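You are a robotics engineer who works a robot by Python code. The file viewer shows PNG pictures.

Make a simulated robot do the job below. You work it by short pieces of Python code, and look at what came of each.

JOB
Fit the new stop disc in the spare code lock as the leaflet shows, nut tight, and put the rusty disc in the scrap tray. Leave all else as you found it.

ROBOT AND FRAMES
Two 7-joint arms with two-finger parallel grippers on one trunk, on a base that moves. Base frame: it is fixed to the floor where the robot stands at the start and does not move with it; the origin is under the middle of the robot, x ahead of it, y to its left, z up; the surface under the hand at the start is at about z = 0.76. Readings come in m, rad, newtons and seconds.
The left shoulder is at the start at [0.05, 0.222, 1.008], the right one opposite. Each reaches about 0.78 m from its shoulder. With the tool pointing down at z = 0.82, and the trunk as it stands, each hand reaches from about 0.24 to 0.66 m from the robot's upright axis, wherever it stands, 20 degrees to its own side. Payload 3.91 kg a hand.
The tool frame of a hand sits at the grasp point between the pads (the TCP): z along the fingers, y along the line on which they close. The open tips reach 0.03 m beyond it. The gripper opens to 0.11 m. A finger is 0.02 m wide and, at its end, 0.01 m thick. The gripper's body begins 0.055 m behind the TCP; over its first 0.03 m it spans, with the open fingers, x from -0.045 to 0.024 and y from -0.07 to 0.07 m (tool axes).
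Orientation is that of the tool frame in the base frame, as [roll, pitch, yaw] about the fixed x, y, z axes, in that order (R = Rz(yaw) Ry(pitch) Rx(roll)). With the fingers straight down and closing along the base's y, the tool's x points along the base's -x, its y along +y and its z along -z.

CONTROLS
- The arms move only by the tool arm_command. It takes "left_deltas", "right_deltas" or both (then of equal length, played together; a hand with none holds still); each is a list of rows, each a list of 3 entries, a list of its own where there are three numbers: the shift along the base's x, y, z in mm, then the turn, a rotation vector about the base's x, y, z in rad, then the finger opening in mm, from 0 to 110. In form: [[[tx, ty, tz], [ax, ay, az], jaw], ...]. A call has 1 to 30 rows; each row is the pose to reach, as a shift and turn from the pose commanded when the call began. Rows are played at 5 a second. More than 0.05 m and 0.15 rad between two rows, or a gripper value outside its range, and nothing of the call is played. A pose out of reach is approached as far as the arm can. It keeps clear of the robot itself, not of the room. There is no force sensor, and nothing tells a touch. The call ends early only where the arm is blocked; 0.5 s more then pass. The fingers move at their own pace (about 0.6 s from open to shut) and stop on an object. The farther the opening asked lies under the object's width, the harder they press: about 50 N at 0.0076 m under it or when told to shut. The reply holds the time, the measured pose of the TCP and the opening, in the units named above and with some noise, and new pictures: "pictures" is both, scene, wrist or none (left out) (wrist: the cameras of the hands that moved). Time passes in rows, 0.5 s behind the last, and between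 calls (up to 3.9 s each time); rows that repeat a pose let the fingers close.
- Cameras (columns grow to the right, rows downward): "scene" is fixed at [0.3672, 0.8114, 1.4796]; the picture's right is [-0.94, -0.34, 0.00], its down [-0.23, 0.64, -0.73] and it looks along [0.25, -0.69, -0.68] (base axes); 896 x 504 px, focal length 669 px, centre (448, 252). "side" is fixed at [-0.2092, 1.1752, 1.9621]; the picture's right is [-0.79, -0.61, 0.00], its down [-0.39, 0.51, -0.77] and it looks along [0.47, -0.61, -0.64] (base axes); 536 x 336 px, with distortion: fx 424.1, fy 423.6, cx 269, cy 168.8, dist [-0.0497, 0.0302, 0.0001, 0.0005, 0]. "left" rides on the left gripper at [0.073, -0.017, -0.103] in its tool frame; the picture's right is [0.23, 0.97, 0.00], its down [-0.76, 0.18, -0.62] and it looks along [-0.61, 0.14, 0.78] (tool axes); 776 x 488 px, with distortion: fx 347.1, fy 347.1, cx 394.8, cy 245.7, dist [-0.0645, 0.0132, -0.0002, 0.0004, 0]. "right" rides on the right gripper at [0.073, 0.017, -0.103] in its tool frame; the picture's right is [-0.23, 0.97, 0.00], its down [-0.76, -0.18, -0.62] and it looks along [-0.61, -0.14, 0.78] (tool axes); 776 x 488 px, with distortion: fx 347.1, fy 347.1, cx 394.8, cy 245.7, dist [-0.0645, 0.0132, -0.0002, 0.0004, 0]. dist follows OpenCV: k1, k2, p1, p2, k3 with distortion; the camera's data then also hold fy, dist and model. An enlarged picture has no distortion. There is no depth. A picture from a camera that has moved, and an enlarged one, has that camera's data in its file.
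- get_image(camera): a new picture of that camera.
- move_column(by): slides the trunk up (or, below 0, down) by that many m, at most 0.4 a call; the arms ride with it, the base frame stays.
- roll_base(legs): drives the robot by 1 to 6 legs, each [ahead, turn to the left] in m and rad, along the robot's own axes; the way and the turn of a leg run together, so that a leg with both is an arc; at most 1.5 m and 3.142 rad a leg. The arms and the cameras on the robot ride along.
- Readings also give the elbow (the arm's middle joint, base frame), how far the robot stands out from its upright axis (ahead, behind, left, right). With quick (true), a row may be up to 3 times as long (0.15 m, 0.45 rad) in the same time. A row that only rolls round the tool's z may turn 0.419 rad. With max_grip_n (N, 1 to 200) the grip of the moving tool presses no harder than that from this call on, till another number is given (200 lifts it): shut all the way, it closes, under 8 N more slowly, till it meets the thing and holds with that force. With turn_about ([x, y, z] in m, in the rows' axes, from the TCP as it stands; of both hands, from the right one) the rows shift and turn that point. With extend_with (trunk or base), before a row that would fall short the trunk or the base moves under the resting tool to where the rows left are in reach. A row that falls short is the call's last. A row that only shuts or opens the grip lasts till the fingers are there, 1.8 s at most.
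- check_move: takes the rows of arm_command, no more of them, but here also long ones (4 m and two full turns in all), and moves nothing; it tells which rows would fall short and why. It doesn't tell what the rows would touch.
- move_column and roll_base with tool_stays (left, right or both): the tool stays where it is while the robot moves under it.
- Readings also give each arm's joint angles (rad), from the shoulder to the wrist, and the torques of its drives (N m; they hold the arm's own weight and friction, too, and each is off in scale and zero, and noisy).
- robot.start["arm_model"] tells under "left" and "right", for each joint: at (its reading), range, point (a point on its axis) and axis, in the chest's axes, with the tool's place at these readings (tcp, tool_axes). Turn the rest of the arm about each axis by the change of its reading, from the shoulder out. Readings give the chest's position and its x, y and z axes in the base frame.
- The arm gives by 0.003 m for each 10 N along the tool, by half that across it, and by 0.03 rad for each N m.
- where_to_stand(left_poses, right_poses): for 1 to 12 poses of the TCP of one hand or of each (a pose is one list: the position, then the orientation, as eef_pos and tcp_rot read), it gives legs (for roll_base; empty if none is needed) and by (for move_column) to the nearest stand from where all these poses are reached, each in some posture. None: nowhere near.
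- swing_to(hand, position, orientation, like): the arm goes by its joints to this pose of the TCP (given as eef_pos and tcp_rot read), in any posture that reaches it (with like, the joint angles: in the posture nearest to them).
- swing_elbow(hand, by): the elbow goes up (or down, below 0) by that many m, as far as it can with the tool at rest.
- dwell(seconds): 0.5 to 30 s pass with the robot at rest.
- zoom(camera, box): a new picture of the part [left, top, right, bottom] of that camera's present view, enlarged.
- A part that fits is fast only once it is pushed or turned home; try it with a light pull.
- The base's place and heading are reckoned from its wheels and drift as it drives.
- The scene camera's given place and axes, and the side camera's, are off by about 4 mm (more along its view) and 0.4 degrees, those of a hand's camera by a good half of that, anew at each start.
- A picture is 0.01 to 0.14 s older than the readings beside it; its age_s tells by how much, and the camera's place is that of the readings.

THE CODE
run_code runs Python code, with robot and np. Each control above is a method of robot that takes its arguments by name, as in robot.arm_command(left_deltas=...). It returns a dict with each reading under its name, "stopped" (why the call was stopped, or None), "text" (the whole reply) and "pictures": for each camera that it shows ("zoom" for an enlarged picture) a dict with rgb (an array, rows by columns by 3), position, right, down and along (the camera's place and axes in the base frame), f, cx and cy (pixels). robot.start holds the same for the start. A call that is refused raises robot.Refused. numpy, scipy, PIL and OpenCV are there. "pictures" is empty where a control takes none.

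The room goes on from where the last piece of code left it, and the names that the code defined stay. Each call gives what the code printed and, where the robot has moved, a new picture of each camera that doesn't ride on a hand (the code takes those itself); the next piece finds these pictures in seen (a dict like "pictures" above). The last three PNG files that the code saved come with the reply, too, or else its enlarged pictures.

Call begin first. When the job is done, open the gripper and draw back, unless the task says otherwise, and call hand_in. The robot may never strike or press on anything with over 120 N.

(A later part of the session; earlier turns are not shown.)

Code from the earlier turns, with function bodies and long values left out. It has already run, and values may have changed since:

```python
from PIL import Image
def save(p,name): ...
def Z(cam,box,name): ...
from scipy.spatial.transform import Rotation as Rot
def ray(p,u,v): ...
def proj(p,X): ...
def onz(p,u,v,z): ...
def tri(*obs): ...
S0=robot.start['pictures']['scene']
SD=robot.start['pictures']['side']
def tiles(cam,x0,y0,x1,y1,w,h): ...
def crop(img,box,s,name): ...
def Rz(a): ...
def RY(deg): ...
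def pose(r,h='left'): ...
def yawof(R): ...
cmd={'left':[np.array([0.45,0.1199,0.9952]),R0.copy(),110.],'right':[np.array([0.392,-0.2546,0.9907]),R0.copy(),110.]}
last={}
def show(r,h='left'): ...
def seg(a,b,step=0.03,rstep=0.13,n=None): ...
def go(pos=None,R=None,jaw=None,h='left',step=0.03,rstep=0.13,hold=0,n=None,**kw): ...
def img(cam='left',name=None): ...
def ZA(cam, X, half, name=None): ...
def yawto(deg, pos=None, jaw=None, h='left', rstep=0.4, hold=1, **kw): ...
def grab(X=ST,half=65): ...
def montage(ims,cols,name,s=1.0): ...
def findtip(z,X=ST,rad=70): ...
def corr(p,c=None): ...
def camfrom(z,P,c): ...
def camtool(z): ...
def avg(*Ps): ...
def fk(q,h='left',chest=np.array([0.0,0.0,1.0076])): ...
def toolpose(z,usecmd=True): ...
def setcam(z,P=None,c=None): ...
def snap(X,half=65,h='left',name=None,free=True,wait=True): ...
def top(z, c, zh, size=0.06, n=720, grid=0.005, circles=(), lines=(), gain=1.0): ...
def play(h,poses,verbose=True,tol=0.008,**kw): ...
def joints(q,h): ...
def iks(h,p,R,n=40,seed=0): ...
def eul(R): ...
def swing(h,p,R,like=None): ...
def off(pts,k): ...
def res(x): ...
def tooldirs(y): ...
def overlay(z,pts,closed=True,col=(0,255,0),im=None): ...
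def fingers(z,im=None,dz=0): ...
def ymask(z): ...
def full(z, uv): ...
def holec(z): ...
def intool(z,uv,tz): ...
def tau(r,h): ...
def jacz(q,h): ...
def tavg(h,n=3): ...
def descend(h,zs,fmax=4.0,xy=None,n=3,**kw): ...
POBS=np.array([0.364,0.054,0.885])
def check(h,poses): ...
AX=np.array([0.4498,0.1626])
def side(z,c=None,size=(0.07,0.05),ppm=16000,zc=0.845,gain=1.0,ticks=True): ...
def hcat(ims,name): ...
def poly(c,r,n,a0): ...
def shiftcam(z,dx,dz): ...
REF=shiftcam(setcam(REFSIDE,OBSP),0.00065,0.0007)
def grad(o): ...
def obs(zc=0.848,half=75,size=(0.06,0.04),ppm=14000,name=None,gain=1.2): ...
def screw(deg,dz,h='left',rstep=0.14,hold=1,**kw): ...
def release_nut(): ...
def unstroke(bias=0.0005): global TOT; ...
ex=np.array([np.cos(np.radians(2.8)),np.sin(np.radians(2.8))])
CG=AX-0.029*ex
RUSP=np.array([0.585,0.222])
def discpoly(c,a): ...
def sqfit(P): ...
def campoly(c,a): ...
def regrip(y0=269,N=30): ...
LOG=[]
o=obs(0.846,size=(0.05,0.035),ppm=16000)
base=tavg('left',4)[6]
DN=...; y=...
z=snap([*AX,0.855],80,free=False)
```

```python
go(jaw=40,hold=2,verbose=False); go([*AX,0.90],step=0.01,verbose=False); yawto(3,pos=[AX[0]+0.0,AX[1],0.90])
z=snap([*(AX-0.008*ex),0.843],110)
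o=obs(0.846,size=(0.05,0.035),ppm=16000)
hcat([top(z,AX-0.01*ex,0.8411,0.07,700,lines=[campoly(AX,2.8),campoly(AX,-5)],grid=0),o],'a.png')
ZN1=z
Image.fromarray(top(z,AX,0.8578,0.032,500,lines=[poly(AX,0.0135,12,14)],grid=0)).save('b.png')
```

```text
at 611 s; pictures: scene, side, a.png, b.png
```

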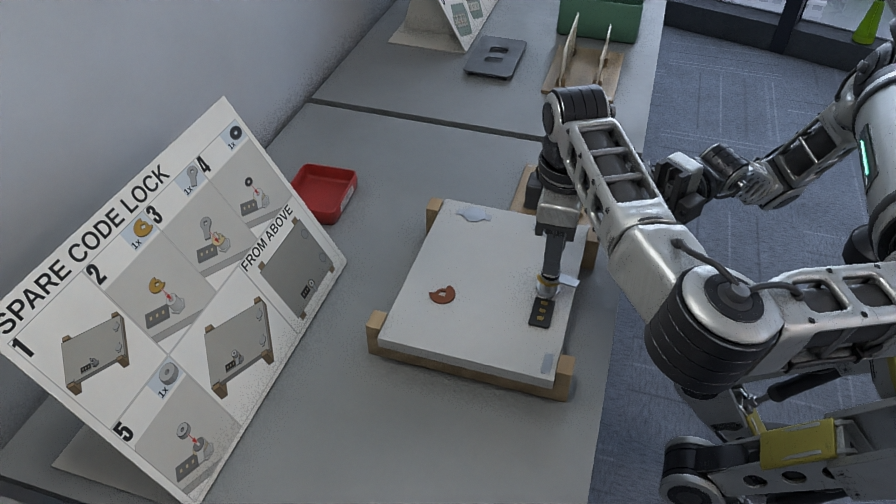

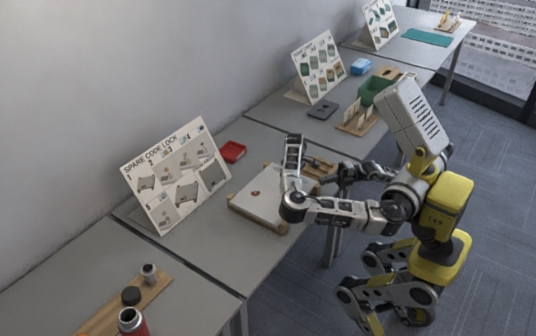

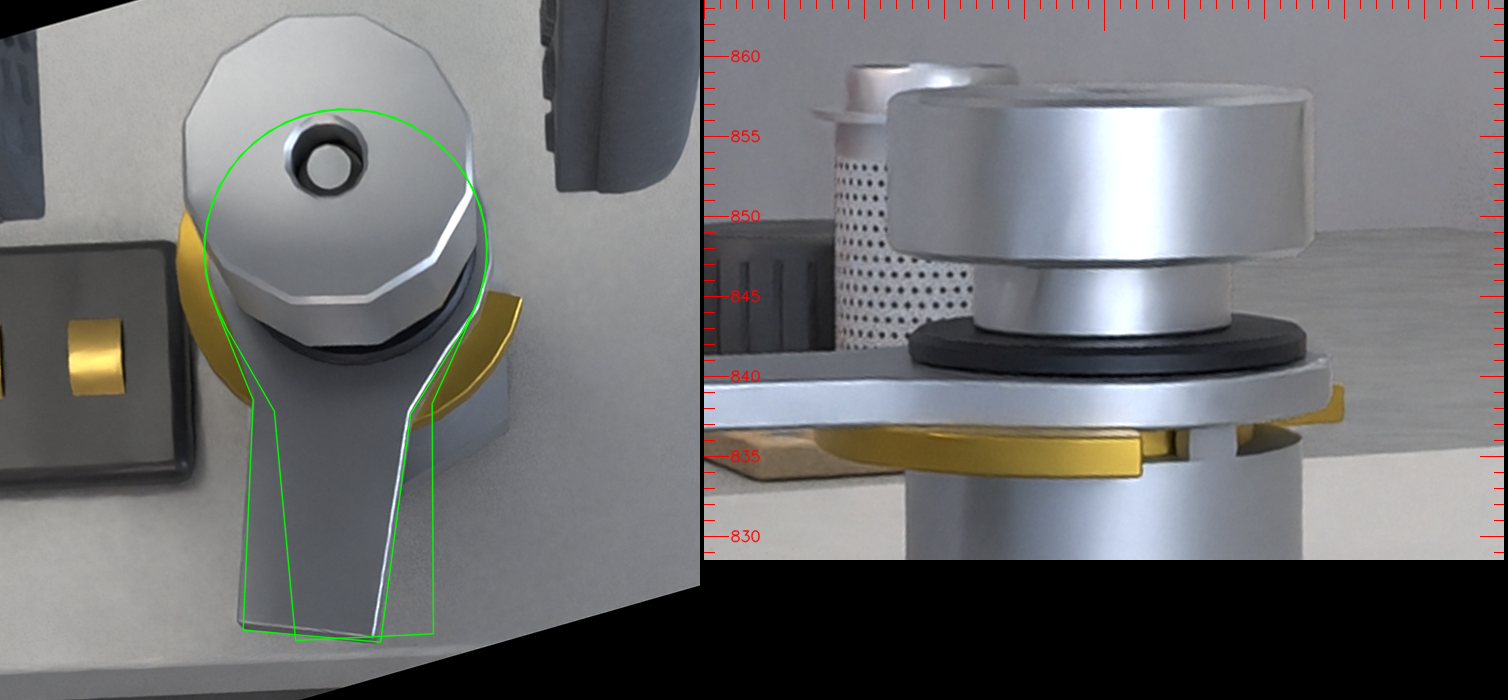

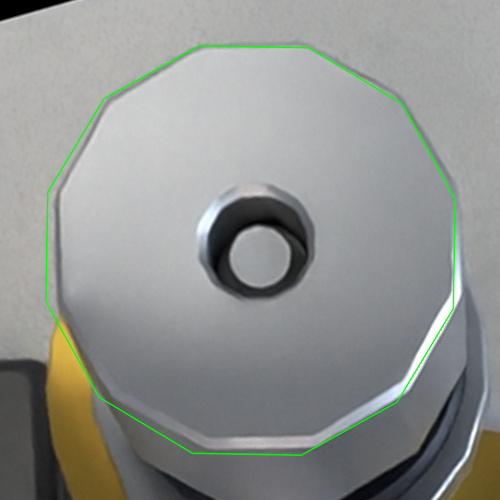

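```python
go([*CG,0.90],jaw=34,verbose=False); go([*CG,0.8675],step=0.007,hold=1)
tt=[]
for j in [26,22,18,14]:
    r=go(jaw=j,hold=2,max_grip_n=10)
    z=snap([*(AX-0.012*ex),0.841],110,free=False)
    tt.append(top(z,AX-0.01*ex,0.8411,0.07,380,lines=[campoly(AX,2.8)],grid=0))
hcat(tt,'a.png')
```

```text
left t 613.5 pos [0.421  0.1619 0.8674] yaw 3.1 err mm [ 0.2  0.7 -0.1] rot err deg [-0.15  0.05  0.13] gap 34.3 stopped None
   q [ 1.73  0.76 -1.6   1.87 -1.44  1.61 -1.97] tau [11.36  0.1   5.98  0.58  0.18  0.03  0.14]
left t 614.9 pos [0.4209 0.162  0.8676] yaw 3.1 err mm [0.1 0.8 0.1] rot err deg [-0.15  0.05  0.13] gap 28.2 stopped None
   q [ 1.73  0.76 -1.6   1.87 -1.44  1.61 -1.97] tau [10.72 -0.2   5.73 -0.23  0.04 -0.05  0.16]
left t 616.4 pos [0.4202 0.1622 0.8678] yaw 3.1 err mm [-0.6  1.   0.3] rot err deg [-0.1   0.17  0.13] gap 22.6 stopped None
   q [ 1.73  0.76 -1.6   1.87 -1.44  1.61 -1.97] tau [10.92 -1.59  6.2   0.1   0.24 -0.56  0.14]
left t 617.9 pos [0.422  0.1644 0.8667] yaw 3.2 err mm [ 1.2  3.2 -0.8] rot err deg [0.3  0.3  0.18] gap 18.6 stopped None
   q [ 1.73  0.76 -1.6   1.87 -1.44  1.62 -1.97] tau [10.77 -3.26  6.84  0.16  0.45 -1.42  0.2 ]
left t 619.2 pos [0.4219 0.1648 0.8667] yaw 2.9 err mm [ 1.1  3.6 -0.8] rot err deg [ 0.48  0.25 -0.1 ] gap 17.1 stopped None
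   q [ 1.73  0.76 -1.6   1.87 -1.44  1.62 -1.98] tau [10.68 -2.65  6.53  0.41  0.62 -1.56  0.33]
at 620 s; pictures: scene, side, a.png
```

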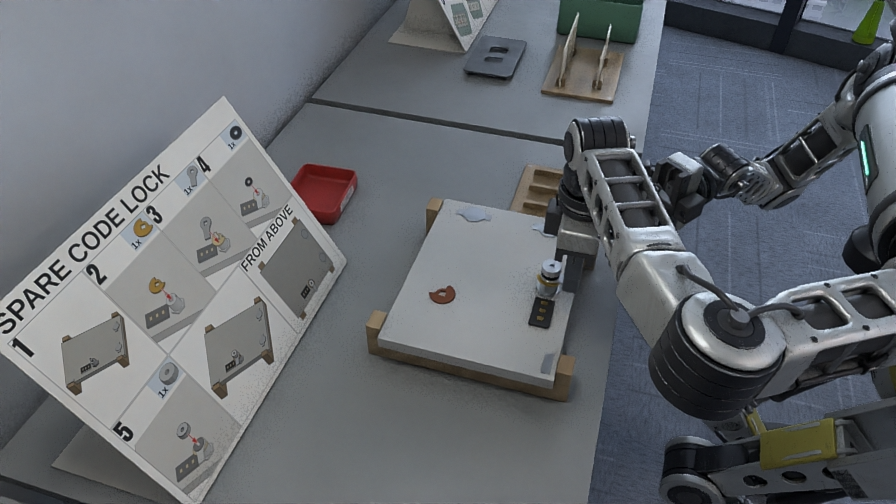

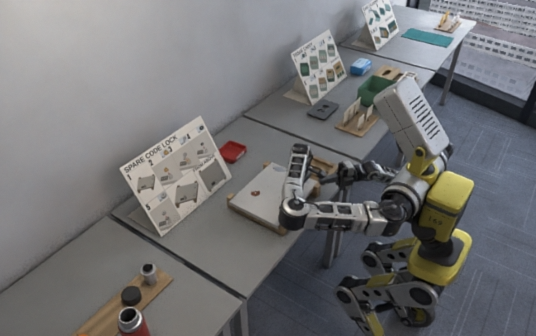

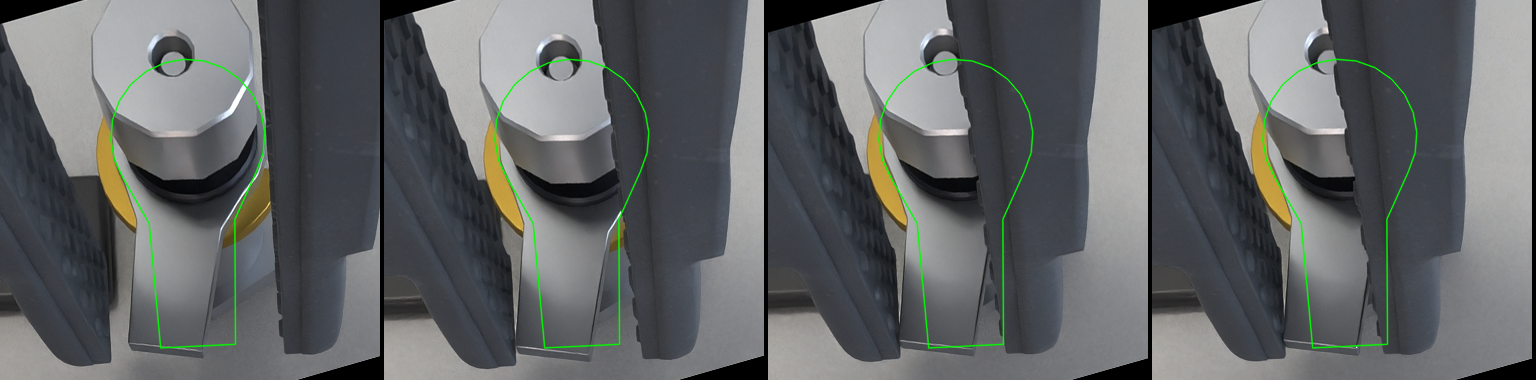

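```python
go(jaw=34,hold=2,verbose=False,max_grip_n=50); go([*CG,0.90],step=0.01,verbose=False); go([*AX,0.90],jaw=40,hold=1,verbose=False)
def look():
    z=snap([*(AX-0.008*ex),0.843],110)
    return [top(z,AX-0.01*ex,0.8411,0.07,630,lines=[campoly(AX,2.8),campoly(AX,-5)],grid=0),top(z,AX,0.8578,0.032,400,lines=[poly(AX,0.0135,12,14)],grid=0),obs(0.846,size=(0.04,0.035),ppm=14000)]
hcat(look(),'a.png')
```

```text
at 623 s; pictures: scene, side, a.png
```

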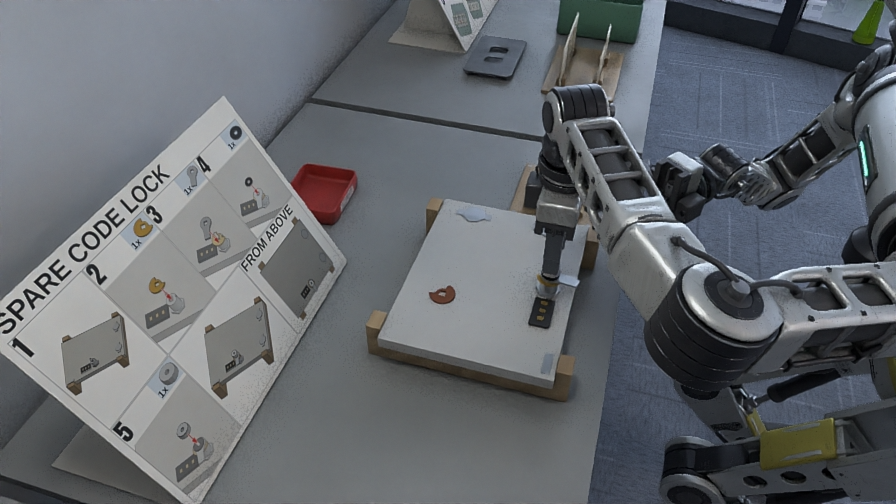

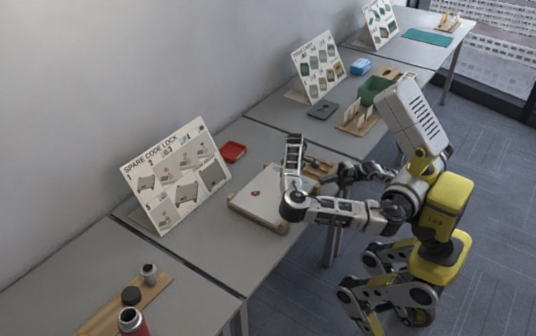

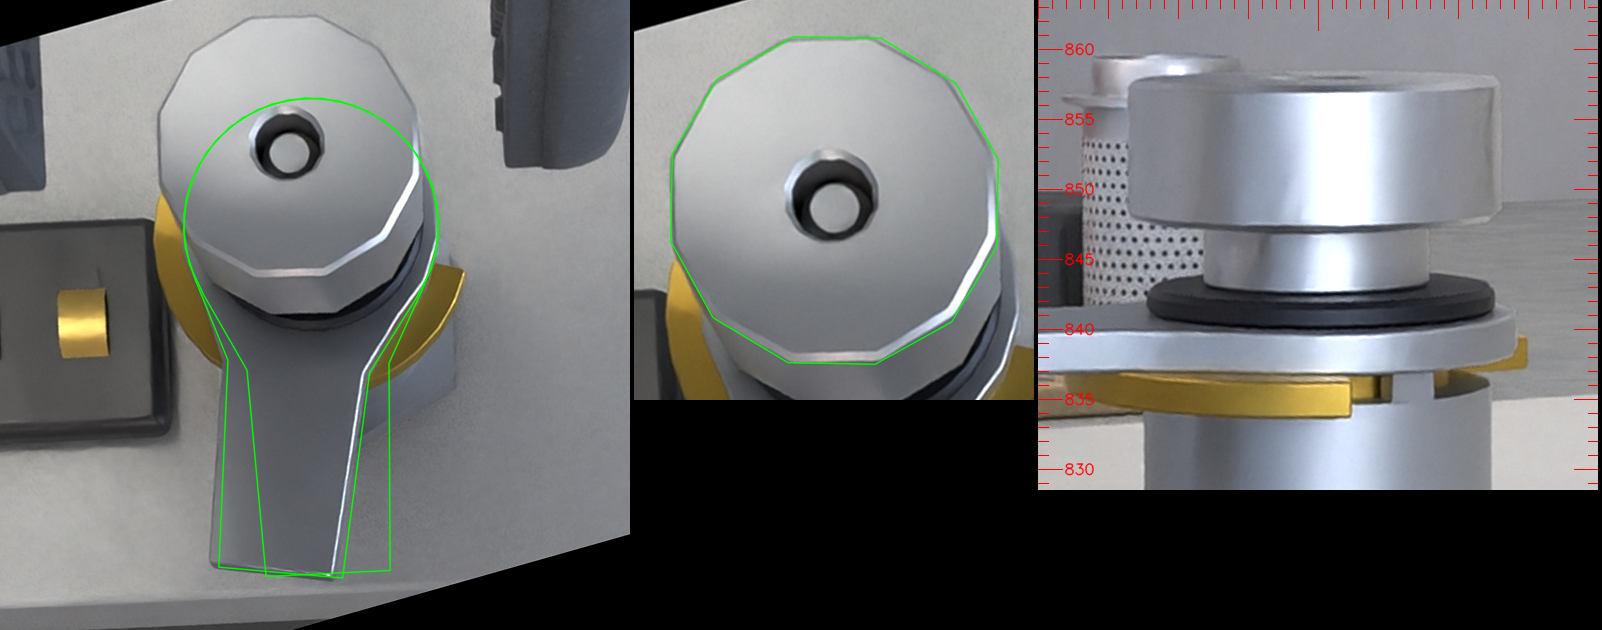

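```python
yawto(0); go([*AX,0.8783],step=0.007,hold=1,verbose=False)
go(jaw=0,hold=3,max_grip_n=50)
base=tavg('left',3)[6]; tt=[]
for y in [5,10,15]:
    r=screw(y,0,rstep=0.05); print(y,'%.2f'%(tavg('left',2)[6]-base),last['r']['left_finger_gap'])
    z=snap([*(AX-0.012*ex),0.843],110,free=False); tt.append(top(z,AX-0.01*ex,0.8411,0.07,500,lines=[campoly(AX,2.8),campoly(AX,-5)],grid=0))
hcat(tt,'a.png')
```

```text
left t 626.1 pos [0.4491 0.1629 0.8795] yaw -0.3 err mm [-0.7  0.3  1.2] rot err deg [-0.03  0.11 -0.32] gap 24.6 stopped None
   q [ 1.75  0.7  -1.6   1.74 -1.42  1.63 -2.11] tau [12.11 -1.23  6.78 -0.49  0.18 -0.3   0.26]
5 -0.07 0.0242
10 -0.06 0.0242
15 -0.15 0.0242
at 634 s; pictures: scene, side, a.png
```

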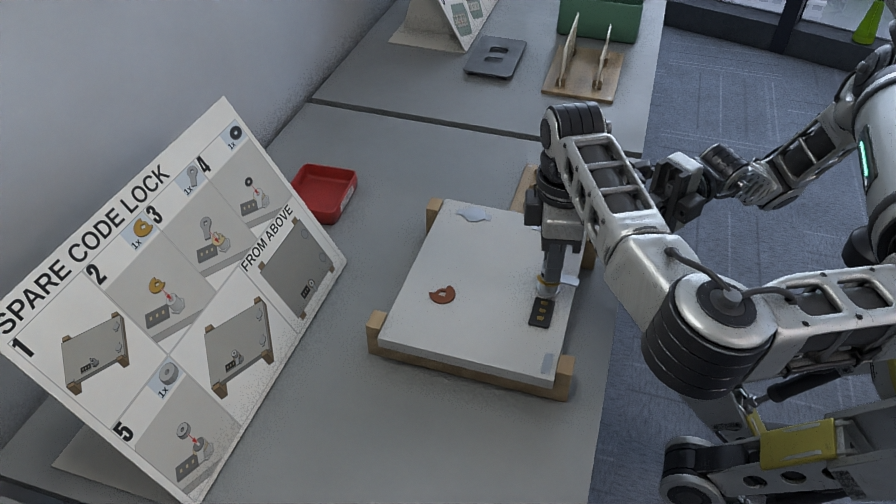

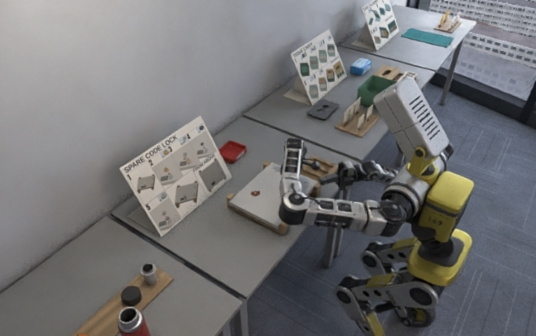

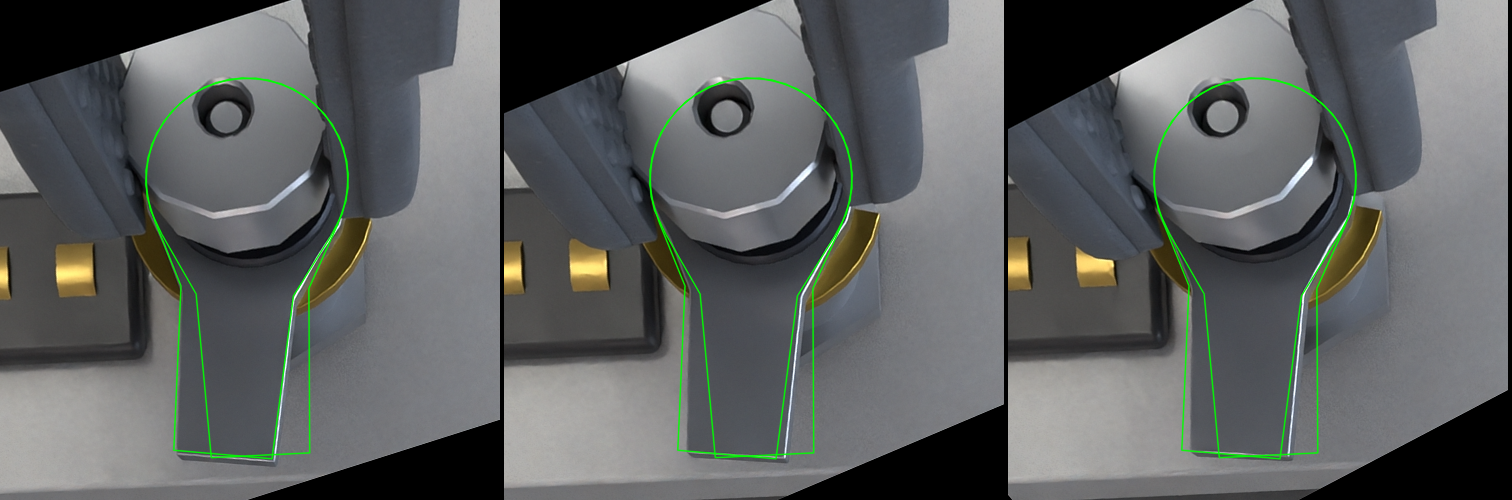

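```python
y=15
for k in range(10):
    y-=5 if k<2 else 3; r=screw(y,0,rstep=0.05); t=(tavg('left',3)[6]*3+tau(r,'left')[6])/4-0.18; r=last['r']
    ye=(yawof(pose(r)[1])-y+180)%360-180
    print('yaw',y,'lag %.1f'%ye,'torque %.2f'%t,'gap %.1f'%(r['left_finger_gap']*1000))
    if t<-0.5: break
go(jaw=40,hold=2,verbose=False); go([*AX,0.90],step=0.01,verbose=False); yawto(3)
hcat(look(),'a.png')
```

```text
yaw 10 lag 0.2 torque -0.21 gap 23.9
yaw 5 lag 0.2 torque -0.23 gap 23.9
yaw 2 lag 0.4 torque -0.22 gap 23.9
yaw -1 lag 0.1 torque -0.21 gap 23.9
yaw -4 lag 0.2 torque -0.28 gap 23.9
yaw -7 lag 0.2 torque -0.26 gap 23.9
yaw -10 lag 1.2 torque -0.68 gap 23.8
at 653 s; pictures: scene, side, a.png
```

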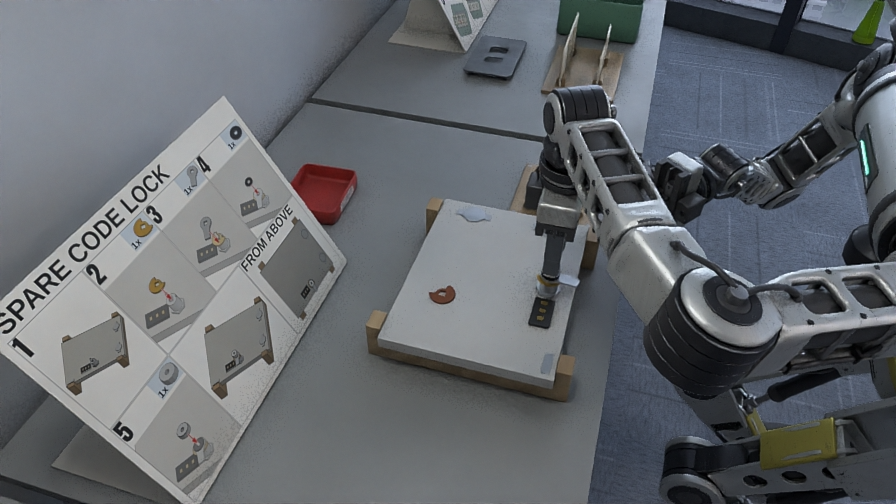

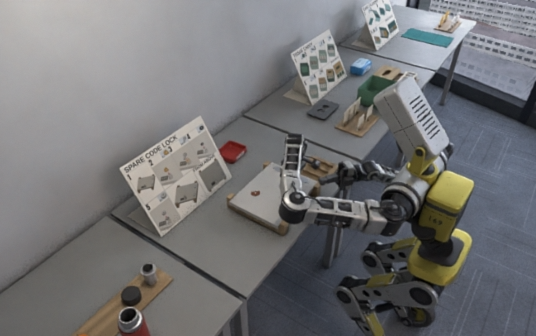

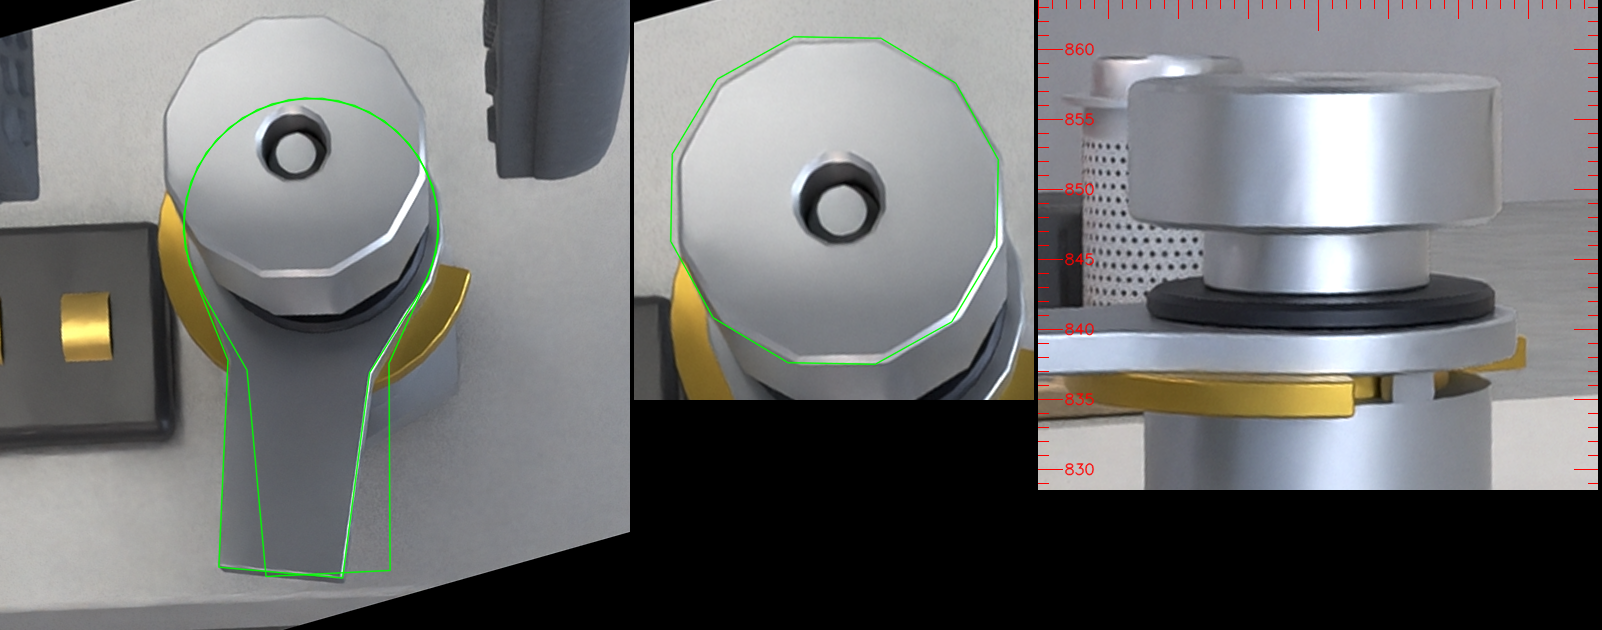

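```python
go([*AX,0.95],verbose=False); go([0.53,0.20,0.97],verbose=False)
go(POBS+[0,0,0.07],h='right',step=0.02,verbose=False)
a=cmd['right']; b=[np.array([0.38,-0.12,0.99]),RY(-215),0]
check('right',seg(a,b))
go(b[0],b[1],h='right',rstep=0.1); print(last['r']['right_elbow'])
Rt=Rot.from_rotvec([0,-np.radians(22),0]).as_matrix()@RY(3)
go([0.56,0.12,0.98],Rt,jaw=90,hold=1)
zt1=snap(None,0,name='a.png')
pt=Z('scene',[270,145,400,245],'b.png')
```

```text
every row is in reach
right t 659.7 pos [ 0.379  -0.119   0.9913] yaw 145.1 err mm [-1.   1.   1.3] rot err deg [-0.13 -0.12  0.11] gap 0.3 stopped None
   q [ 1.71  0.57 -1.15  1.84 -1.3   2.02  1.97] tau [13.42  0.32  6.52 -0.83 -0.11  0.    0.  ]
[0.307, -0.3639, 1.0504]
left t 660.7 pos [0.5602 0.12   0.9799] yaw 3.3 err mm [ 0.2  0.  -0.1] rot err deg [-0.19  0.13 -0.01] gap 89.6 stopped None
   q [ 1.89  0.47 -1.56  1.4  -1.62  1.54 -2.16] tau [12.94  0.31  5.77 -1.06 -0.15 -0.2   0.12]
at 661 s; pictures: scene, side, a.png, b.png
```

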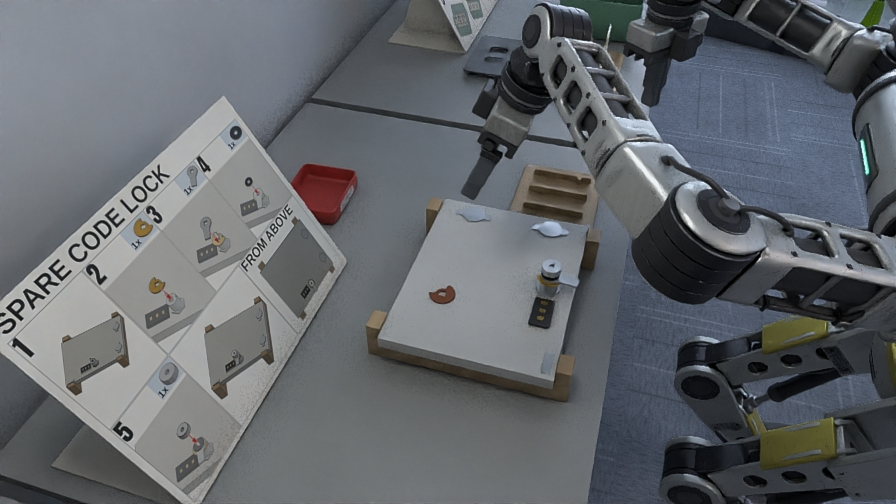

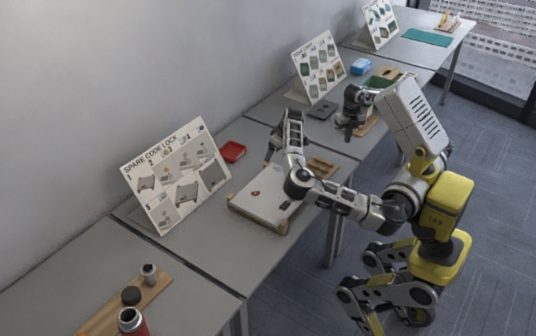

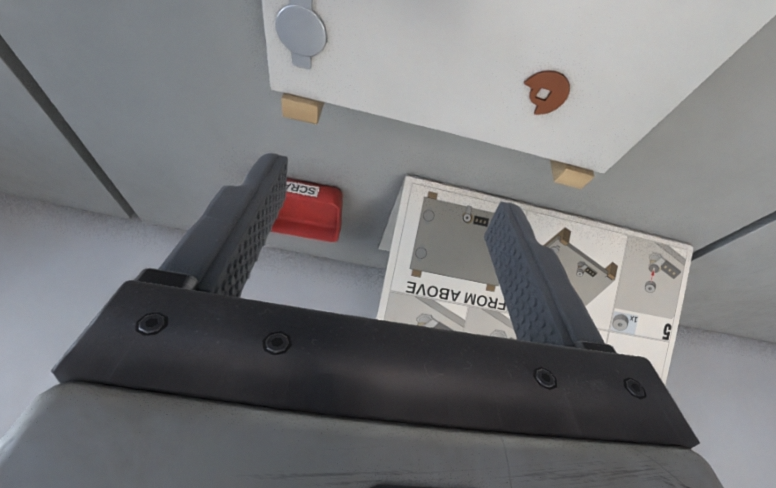

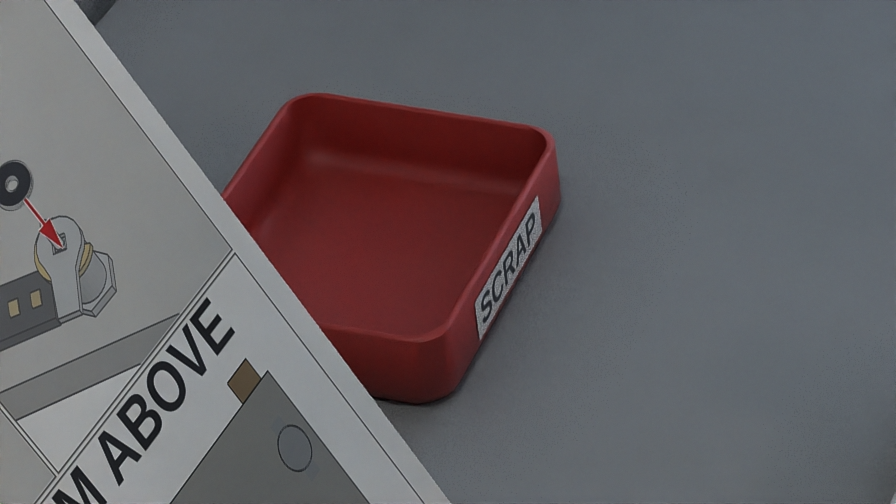

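```python
print('rim near-left',tri((pt,440,338),(zt1,338,203)))
for zz in (0.785,0.79):
    print(zz,[onz(pt,*p,zz)[:2] for p in [(300,92),(553,132),(442,342),(225,195)]])
print('tray foot',onz(pt,445,398,0.76),onz(pt,560,205,0.76),onz(zt1,342,188,0.76),onz(zt1,338,240,0.79))
print('leaflet foot',onz(zt1,407,176,0.76),onz(zt1,692,246,0.76),onz(S0,346,261,0.76),onz(S0,196,504,0.76))
print('leaflet top',tri((S0,224,96),(SD,200,116)))
print('table edge',onz(S0,587,503,0.76),onz(S0,622,260,0.76),onz(S0,643,152,0.76))
print('table leg',onz(SD,326,266,0.0),onz(SD,340,192,0.72))
def Rtilt(head,tilt,spin=0): return Rz(np.radians(head))@Rot.from_rotvec([0,-np.radians(tilt),0]).as_matrix()@RY(spin)
for tilt in (0,30,45):
    R=Rtilt(0,tilt); p=np.array([0.88,0.015,0.78])-0.03*R[:,2]
    print(tilt,robot.where_to_stand(left_poses=[[float(x) for x in p]+eul(R)])['text'])
p=Z('side',[300,170,500,336],'a.png')
```

```text
rim near-left (array([0.8186, 0.0914, 0.7905]), [4.67, 4.67])
0.785 [array([ 0.9356, -0.0259]), array([ 0.8412, -0.0343]), array([0.8255, 0.0817]), array([0.9306, 0.0361])]
0.79 [array([ 0.9315, -0.0199]), array([ 0.8378, -0.0282]), array([0.8222, 0.087 ]), array([0.9265, 0.0416])]
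tray foot [0.828  0.0811 0.76  ] [ 0.8373 -0.0263  0.76  ] [0.8192 0.0937 0.76  ] [0.903  0.1039 0.79  ]
leaflet foot [0.766  0.1668 0.76  ] [0.7515 0.5925 0.76  ] [0.7707 0.1548 0.76  ] [0.7547 0.5693 0.76  ]
leaflet top (array([0.8892, 0.1939, 1.0454]), [1.33, 1.33])
table edge [0.341  0.4202 0.76  ] [0.3663 0.0079 0.76  ] [ 0.3754 -0.3022  0.76  ]
table leg [ 0.4464 -0.2194  0.    ] [ 0.3647 -0.0824  0.72  ]
0 legs: [[0.15, 0.0], [0.0, -1.047]]
by: 0.0
30 legs: [[0.15, 0.0], [0.0, -1.047]]
by: 0.0
45 legs: [[0.15, 0.0], [0.0, -0.524]]
by: 0.0
at 661 s; pictures: scene, side, a.png
```

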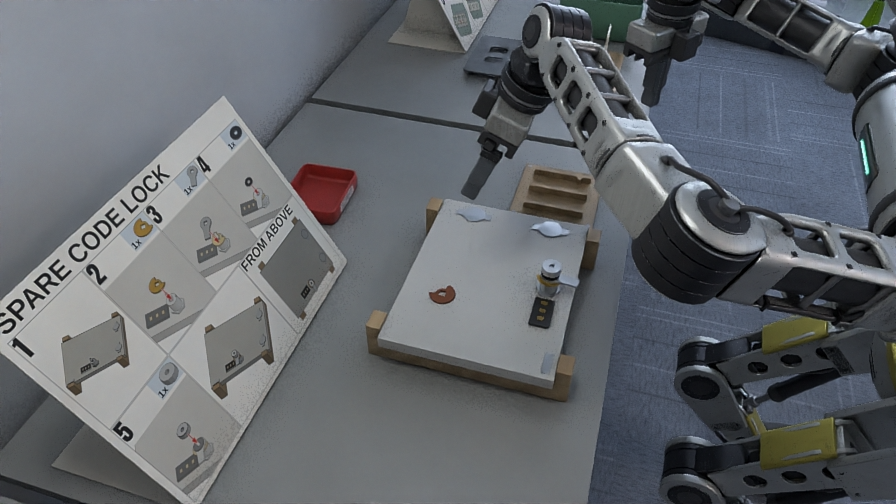

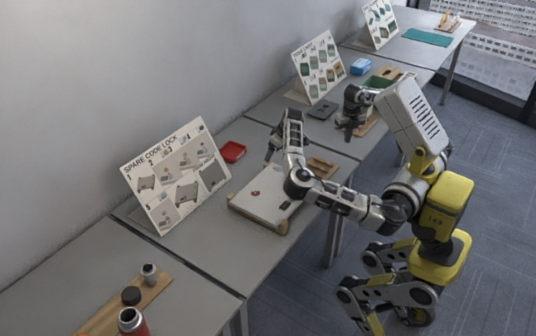

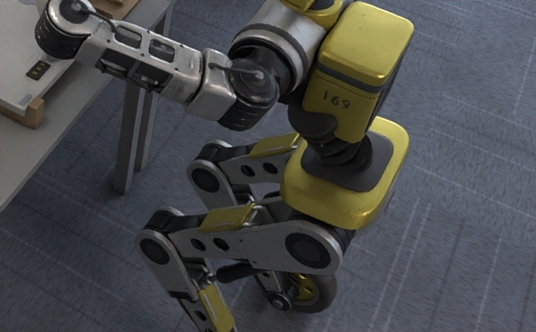

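```python
go([0.53,0.20,0.95],RY(3),jaw=46,verbose=False); yawto(137.8)
go([*RUSP,0.90],step=0.025,verbose=False); go([*RUSP,0.856],step=0.012,hold=1)
z=snap([*RUSP,0.8145],80)
Image.fromarray(top(z,RUSP,0.8145,0.05,600,lines=[discpoly(RUSP,2.8),poly(RUSP,0.00636,4,47.8)],gain=1.2)).save('a.png')
```

```text
left t 667.0 pos [0.5849 0.2216 0.8568] yaw 138.1 err mm [-0.1 -0.4  0.8] rot err deg [-0.07  0.06  0.26] gap 46.5 stopped None
   q [ 1.72  0.47 -1.74  0.97 -1.41  1.57 -0.24] tau [14.05  0.06  4.68 -0.02  0.05 -0.16  0.12]
at 668 s; pictures: scene, side, a.png
```

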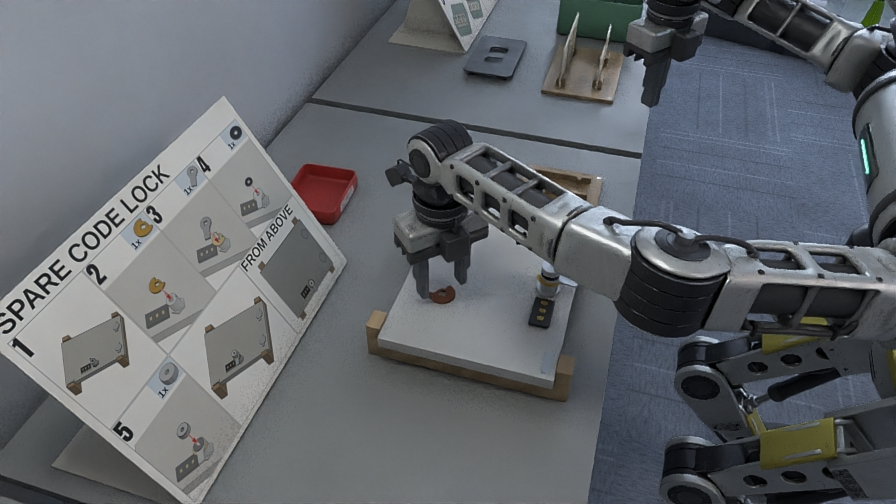

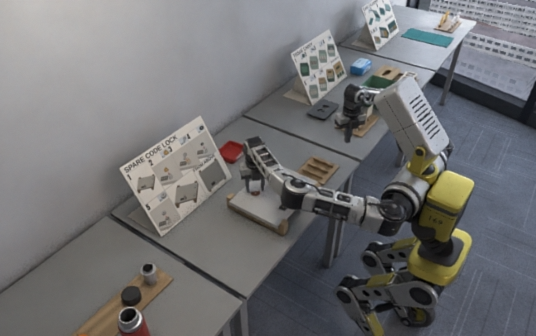

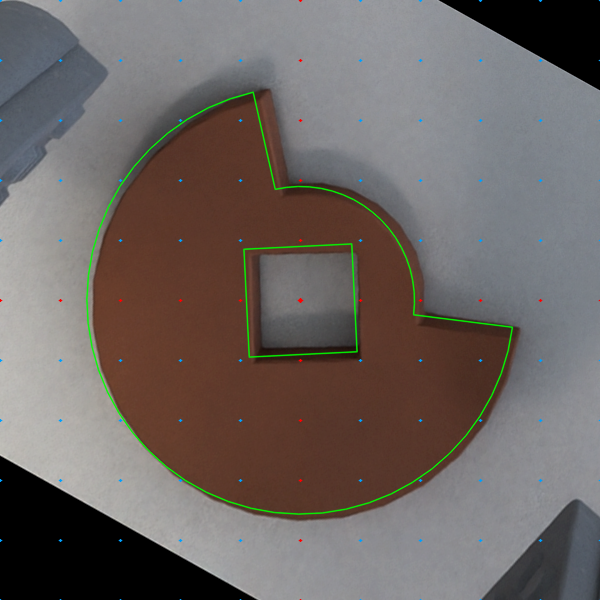

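```python
xy=RUSP+[-0.0005,-0.0003]
go([*xy,0.846],step=0.006,verbose=False)
print(descend('left',[0.845,0.843,0.842,0.841],fmax=1.0,xy=xy))
go([*xy,0.8421],verbose=False); go(jaw=0,hold=4,max_grip_n=20)
go([*xy,0.86],step=0.005,verbose=False); go([*xy,0.93],step=0.015,verbose=False)
go([0.44,0.30,0.94],step=0.02,verbose=False)
r=yawto(50,rstep=0.2); show(r)
p,R=pose(r); z=snap(p+0.028*R[:,2],90,name='a.png')
```

```text
0.8450 [0.5841 0.2217 0.8457] Fz -0.0 [14.66 -0.08  4.72 -0.15  0.05 -0.03  0.16]
0.8430 [0.5851 0.2211 0.8433] Fz -0.1 [14.66 -0.1   4.89 -0.25  0.06 -0.07  0.18]
0.8420 [0.585  0.2203 0.8425] Fz -0.0 [14.72 -0.11  4.63 -0.14  0.06 -0.05  0.19]
0.8410 [0.585  0.2202 0.8422] Fz 2.0 [13.65 -0.12  4.07 -0.16  0.09 -0.    0.18]
(0.841, np.float64(2.0199911833936435))
left t 678.4 pos [0.5854 0.2213 0.8427] yaw 137.9 err mm [ 0.9 -0.4  0.6] rot err deg [-0.15  0.06  0.14] gap 34.8 stopped None
   q [ 1.69  0.48 -1.74  0.98 -1.42  1.54 -0.24] tau [14.81  0.32  4.77 -0.16  0.15 -0.05  0.16]
left t 685.2 pos [0.4404 0.2993 0.9413] yaw 50.1 err mm [ 0.4 -0.7  1.3] rot err deg [-0.02  0.06  0.05] gap 34.8 stopped None
   q [ 1.92  1.02 -1.64  1.7  -1.35  1.78 -1.57] tau [ 9.   -2.88  5.9  -0.48  0.02  0.03  0.17]
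at 686 s; pictures: scene, side, a.png
```

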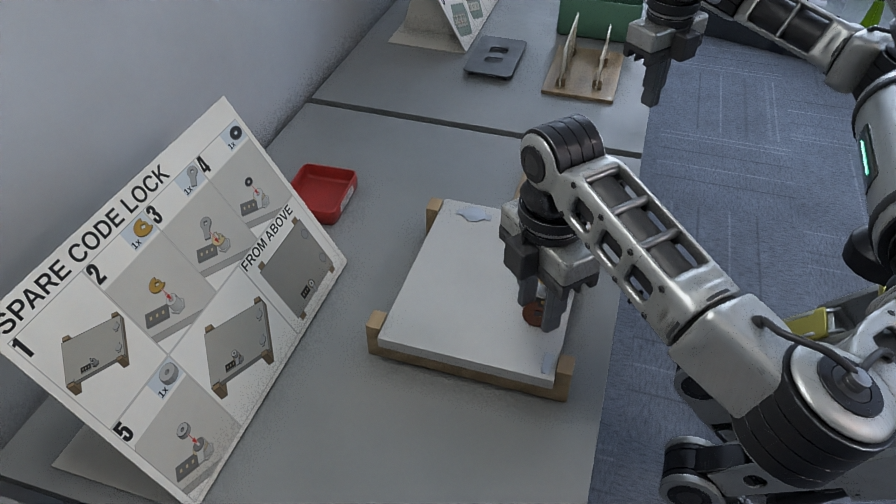

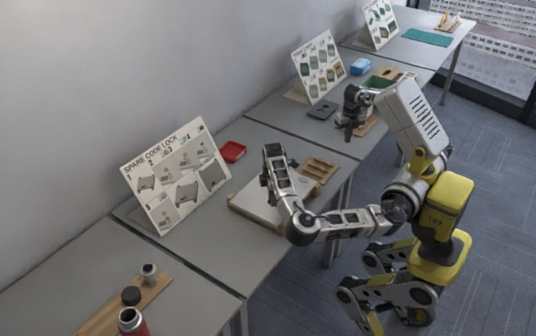

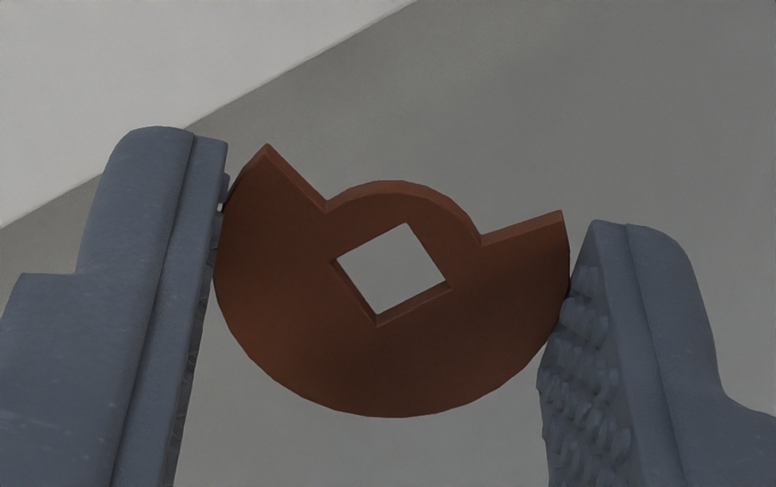

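```python
r=robot.roll_base(legs=[[0.06,0.0],[0.0,-float(np.radians(50))]]); last['r']=r; print(r['text'])
USEFK=False
r=robot.dwell(seconds=1.0); last['r']=r
for h in ('left','right'):
    p,R=pose(r,h); cmd[h][0]=p; cmd[h][1]=R; print(h,p,yawof(R))
z=snap(None,0,name='a.png')
```

```text
time_s: 689.0
left_eef_pos: [0.5732, -0.1445, 0.9407]
left_tcp_rot: [-3.141, 0.0, 3.134]
left_finger_gap: 0.0348
left_joint angles: [1.923, 1.019, -1.634, 1.702, -1.356, 1.78, -1.574]
left_joint torques: [9.67, -2.0, 5.66, -0.13, 0.1, -0.12, 0.13]
left_elbow: [0.5527, 0.1368, 1.065]
right_eef_pos: [0.2109, -0.3675, 0.9906]
right_tcp_rot: [3.14, -0.002, -1.483]
right_finger_gap: 0.0003
right_joint angles: [1.712, 0.571, -1.145, 1.843, -1.3, 2.014, 1.97]
right_joint torques: [14.4, -0.85, 6.14, -1.84, 0.01, 0.12, 0.0]
right_elbow: [-0.0253, -0.4712, 1.0521]
trunk travel left (down, up): [-0.249, 0.233]
robot x, y, heading: [0.0587, 0.0008, -0.879]
stands out: [0.498, 0.293, 0.529, 0.435]
chest position: [0.0609, -0.0, 1.0069]
chest axes: [[0.6411, -0.7675, 0.0], [0.7675, 0.6411, -0.0001], [0.0001, 0.0001, 1.0]]
left [ 0.5731 -0.1447  0.9407] -0.4350270060000122
right [ 0.2107 -0.3676  0.9906] 95.0303589820989
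at 690 s; pictures: scene, side, a.png
```

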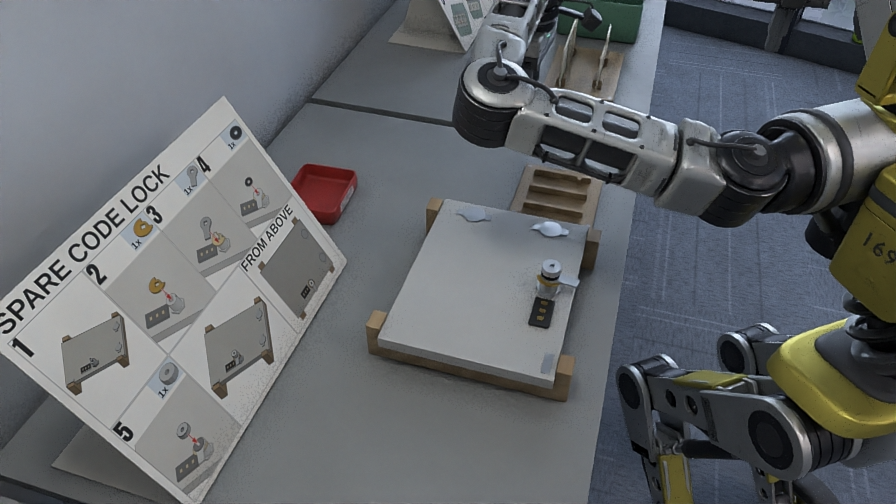

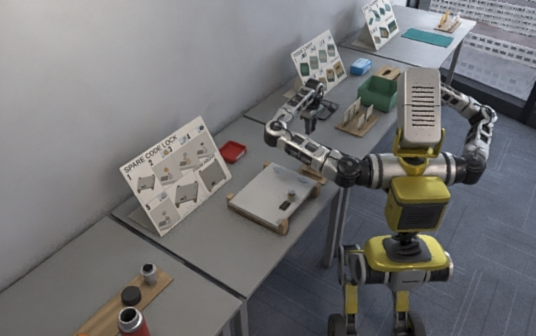

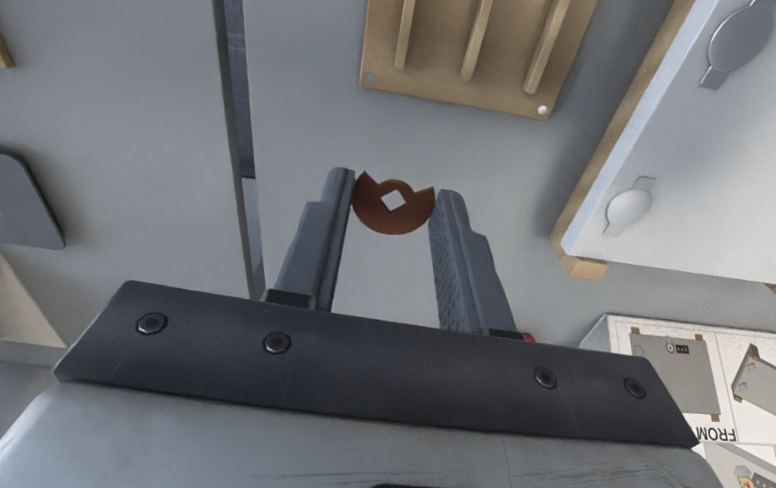

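```python
RT=Rtilt(0,22); tip=lambda x,y,z: np.array([x,y,z])-0.03*RT[:,2]
a=cmd['left']; b=[tip(0.77,0.0,0.88),RT,0]; c=[tip(0.875,0.025,0.84),RT,0]; d=[tip(0.875,0.025,0.77),RT,0]
check('left',seg(a,b)+seg(b,c)+seg(c,d))
go(b[0],RT,step=0.02); print(last['r']['left_elbow'])
go(c[0],RT,step=0.015,hold=1); print(last['r']['left_elbow'])
z=snap(None,0,free=False)
im=overlay(z,[[0.9315,-0.0199,0.79],[0.8378,-0.0282,0.79],[0.8222,0.087,0.79],[0.916,0.097,0.79]])
im=overlay(z,np.c_[np.array(poly((0.875,0.025),0.018,24,0)),np.full(24,0.763)],im=im,col=(255,255,0))
Image.fromarray(im).save('a.png'); p=Z('scene',[250,100,430,245],'b.png')
```

```text
every row is in reach
left t 693.3 pos [ 0.7575 -0.001   0.9061] yaw -0.1 err mm [-1.3 -1.  -1.7] rot err deg [ 0.14 -0.12 -0.09] gap 34.8 stopped None
   q [ 1.84  1.39 -1.64  1.57 -1.86  1.57 -2.12] tau [ 7.04 -2.26  5.72  0.71 -0.35 -0.15  0.19]
[0.532, 0.2362, 1.0246]
left t 695.4 pos [0.8639 0.0232 0.8681] yaw -0.1 err mm [ 0.1 -1.8  0.3] rot err deg [ 0.14 -0.12 -0.09] gap 34.8 stopped None
   q [ 1.74  1.19 -1.71  0.96 -1.76  1.32 -2.48] tau [ 9.61 -1.99  4.8   0.46 -0.28 -0.3   0.23]
[0.5512, 0.1816, 1.0277]
at 696 s; pictures: scene, side, a.png, b.png
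```

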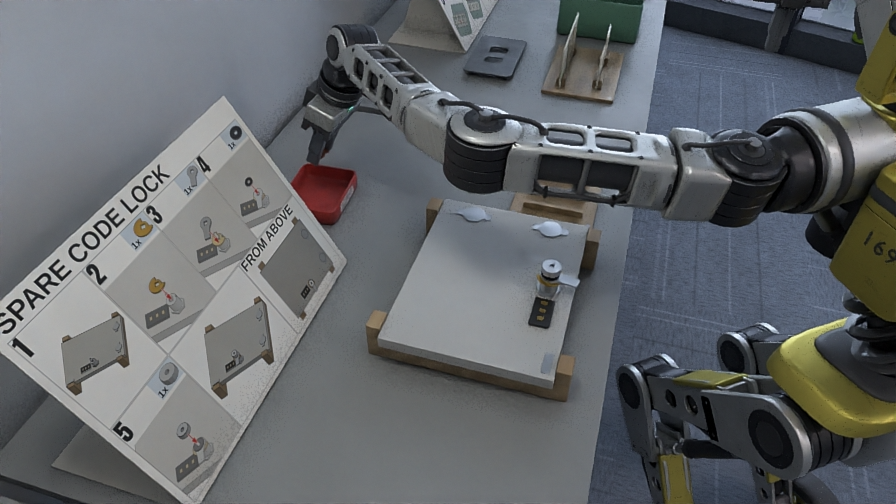

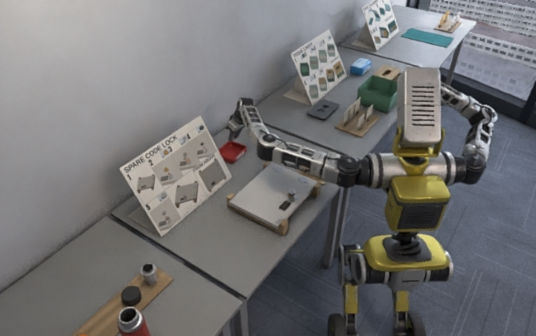

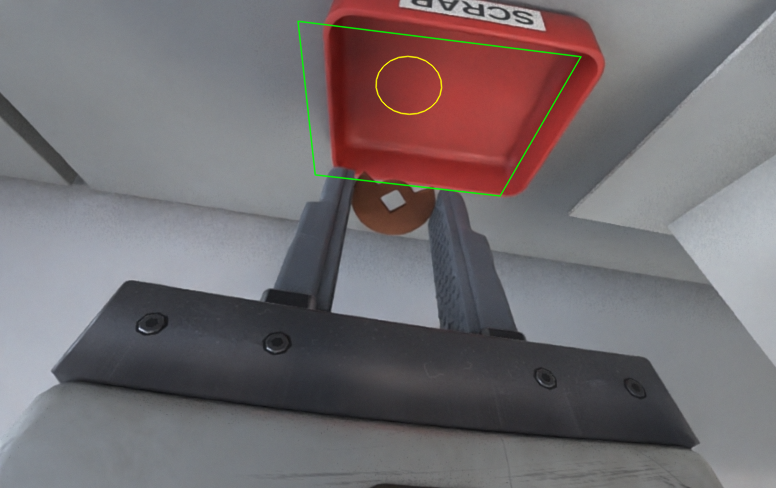

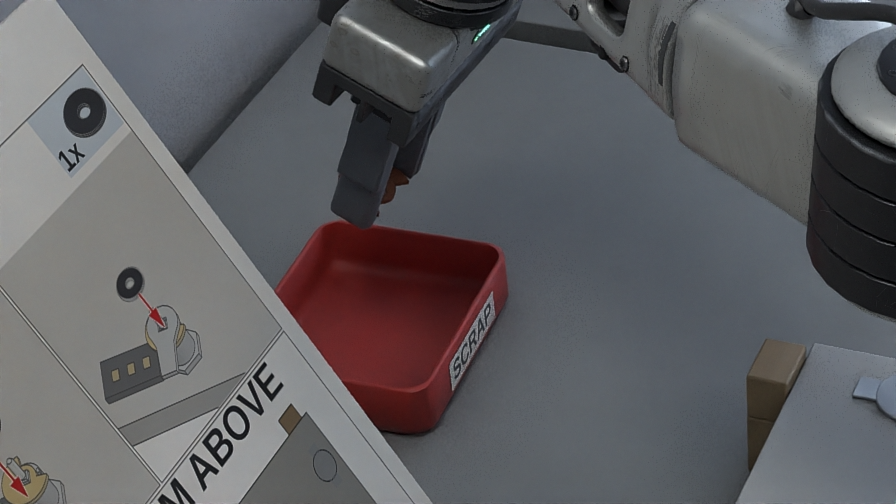

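```python
go(tip(0.874,0.040,0.83),step=0.01,verbose=False); go(tip(0.874,0.040,0.78),step=0.008,hold=1)
dz=cmd['left'][0][2]-0.78
print(descend('left',[dz+v for v in [0.777,0.773,0.771,0.769,0.768,0.767,0.766,0.765,0.764]],fmax=1.5,n=2))
z=snap(None,0,free=False,name='a.png'); p=Z('scene',[250,120,430,245],'b.png')
```

```text
left t 698.5 pos [0.8622 0.0379 0.8067] yaw -0.1 err mm [-0.6 -2.1 -1.1] rot err deg [ 0.14 -0.12 -0.09] gap 34.8 stopped None
   q [ 1.61  1.24 -1.73  1.   -1.74  1.16 -2.45] tau [ 8.94 -0.76  5.09 -0.35 -0.16 -0.3   0.16]
0.8048 [0.8626 0.0377 0.8035] Fz -0.0 [ 8.69 -0.23  4.96  0.16 -0.12 -0.31  0.2 ]
0.8008 [0.8627 0.0384 0.8007] Fz 0.0 [ 8.58  0.01  5.06 -0.1  -0.13 -0.31  0.15]
0.7988 [0.863  0.0383 0.7984] Fz -0.7 [ 9.07 -0.22  5.07  0.09 -0.13 -0.3   0.17]
0.7968 [0.8615 0.0393 0.7951] Fz -0.0 [ 8.66 -0.3   5.03  0.2  -0.05 -0.32  0.16]
0.7958 [0.8614 0.0391 0.795 ] Fz 2.6 [ 7.7   0.44  4.04  0.37  0.03 -0.14  0.17]
(np.float64(0.7958155156370036), np.float64(2.604550104439148))
at 707 s; pictures: scene, side, a.png, b.png
```

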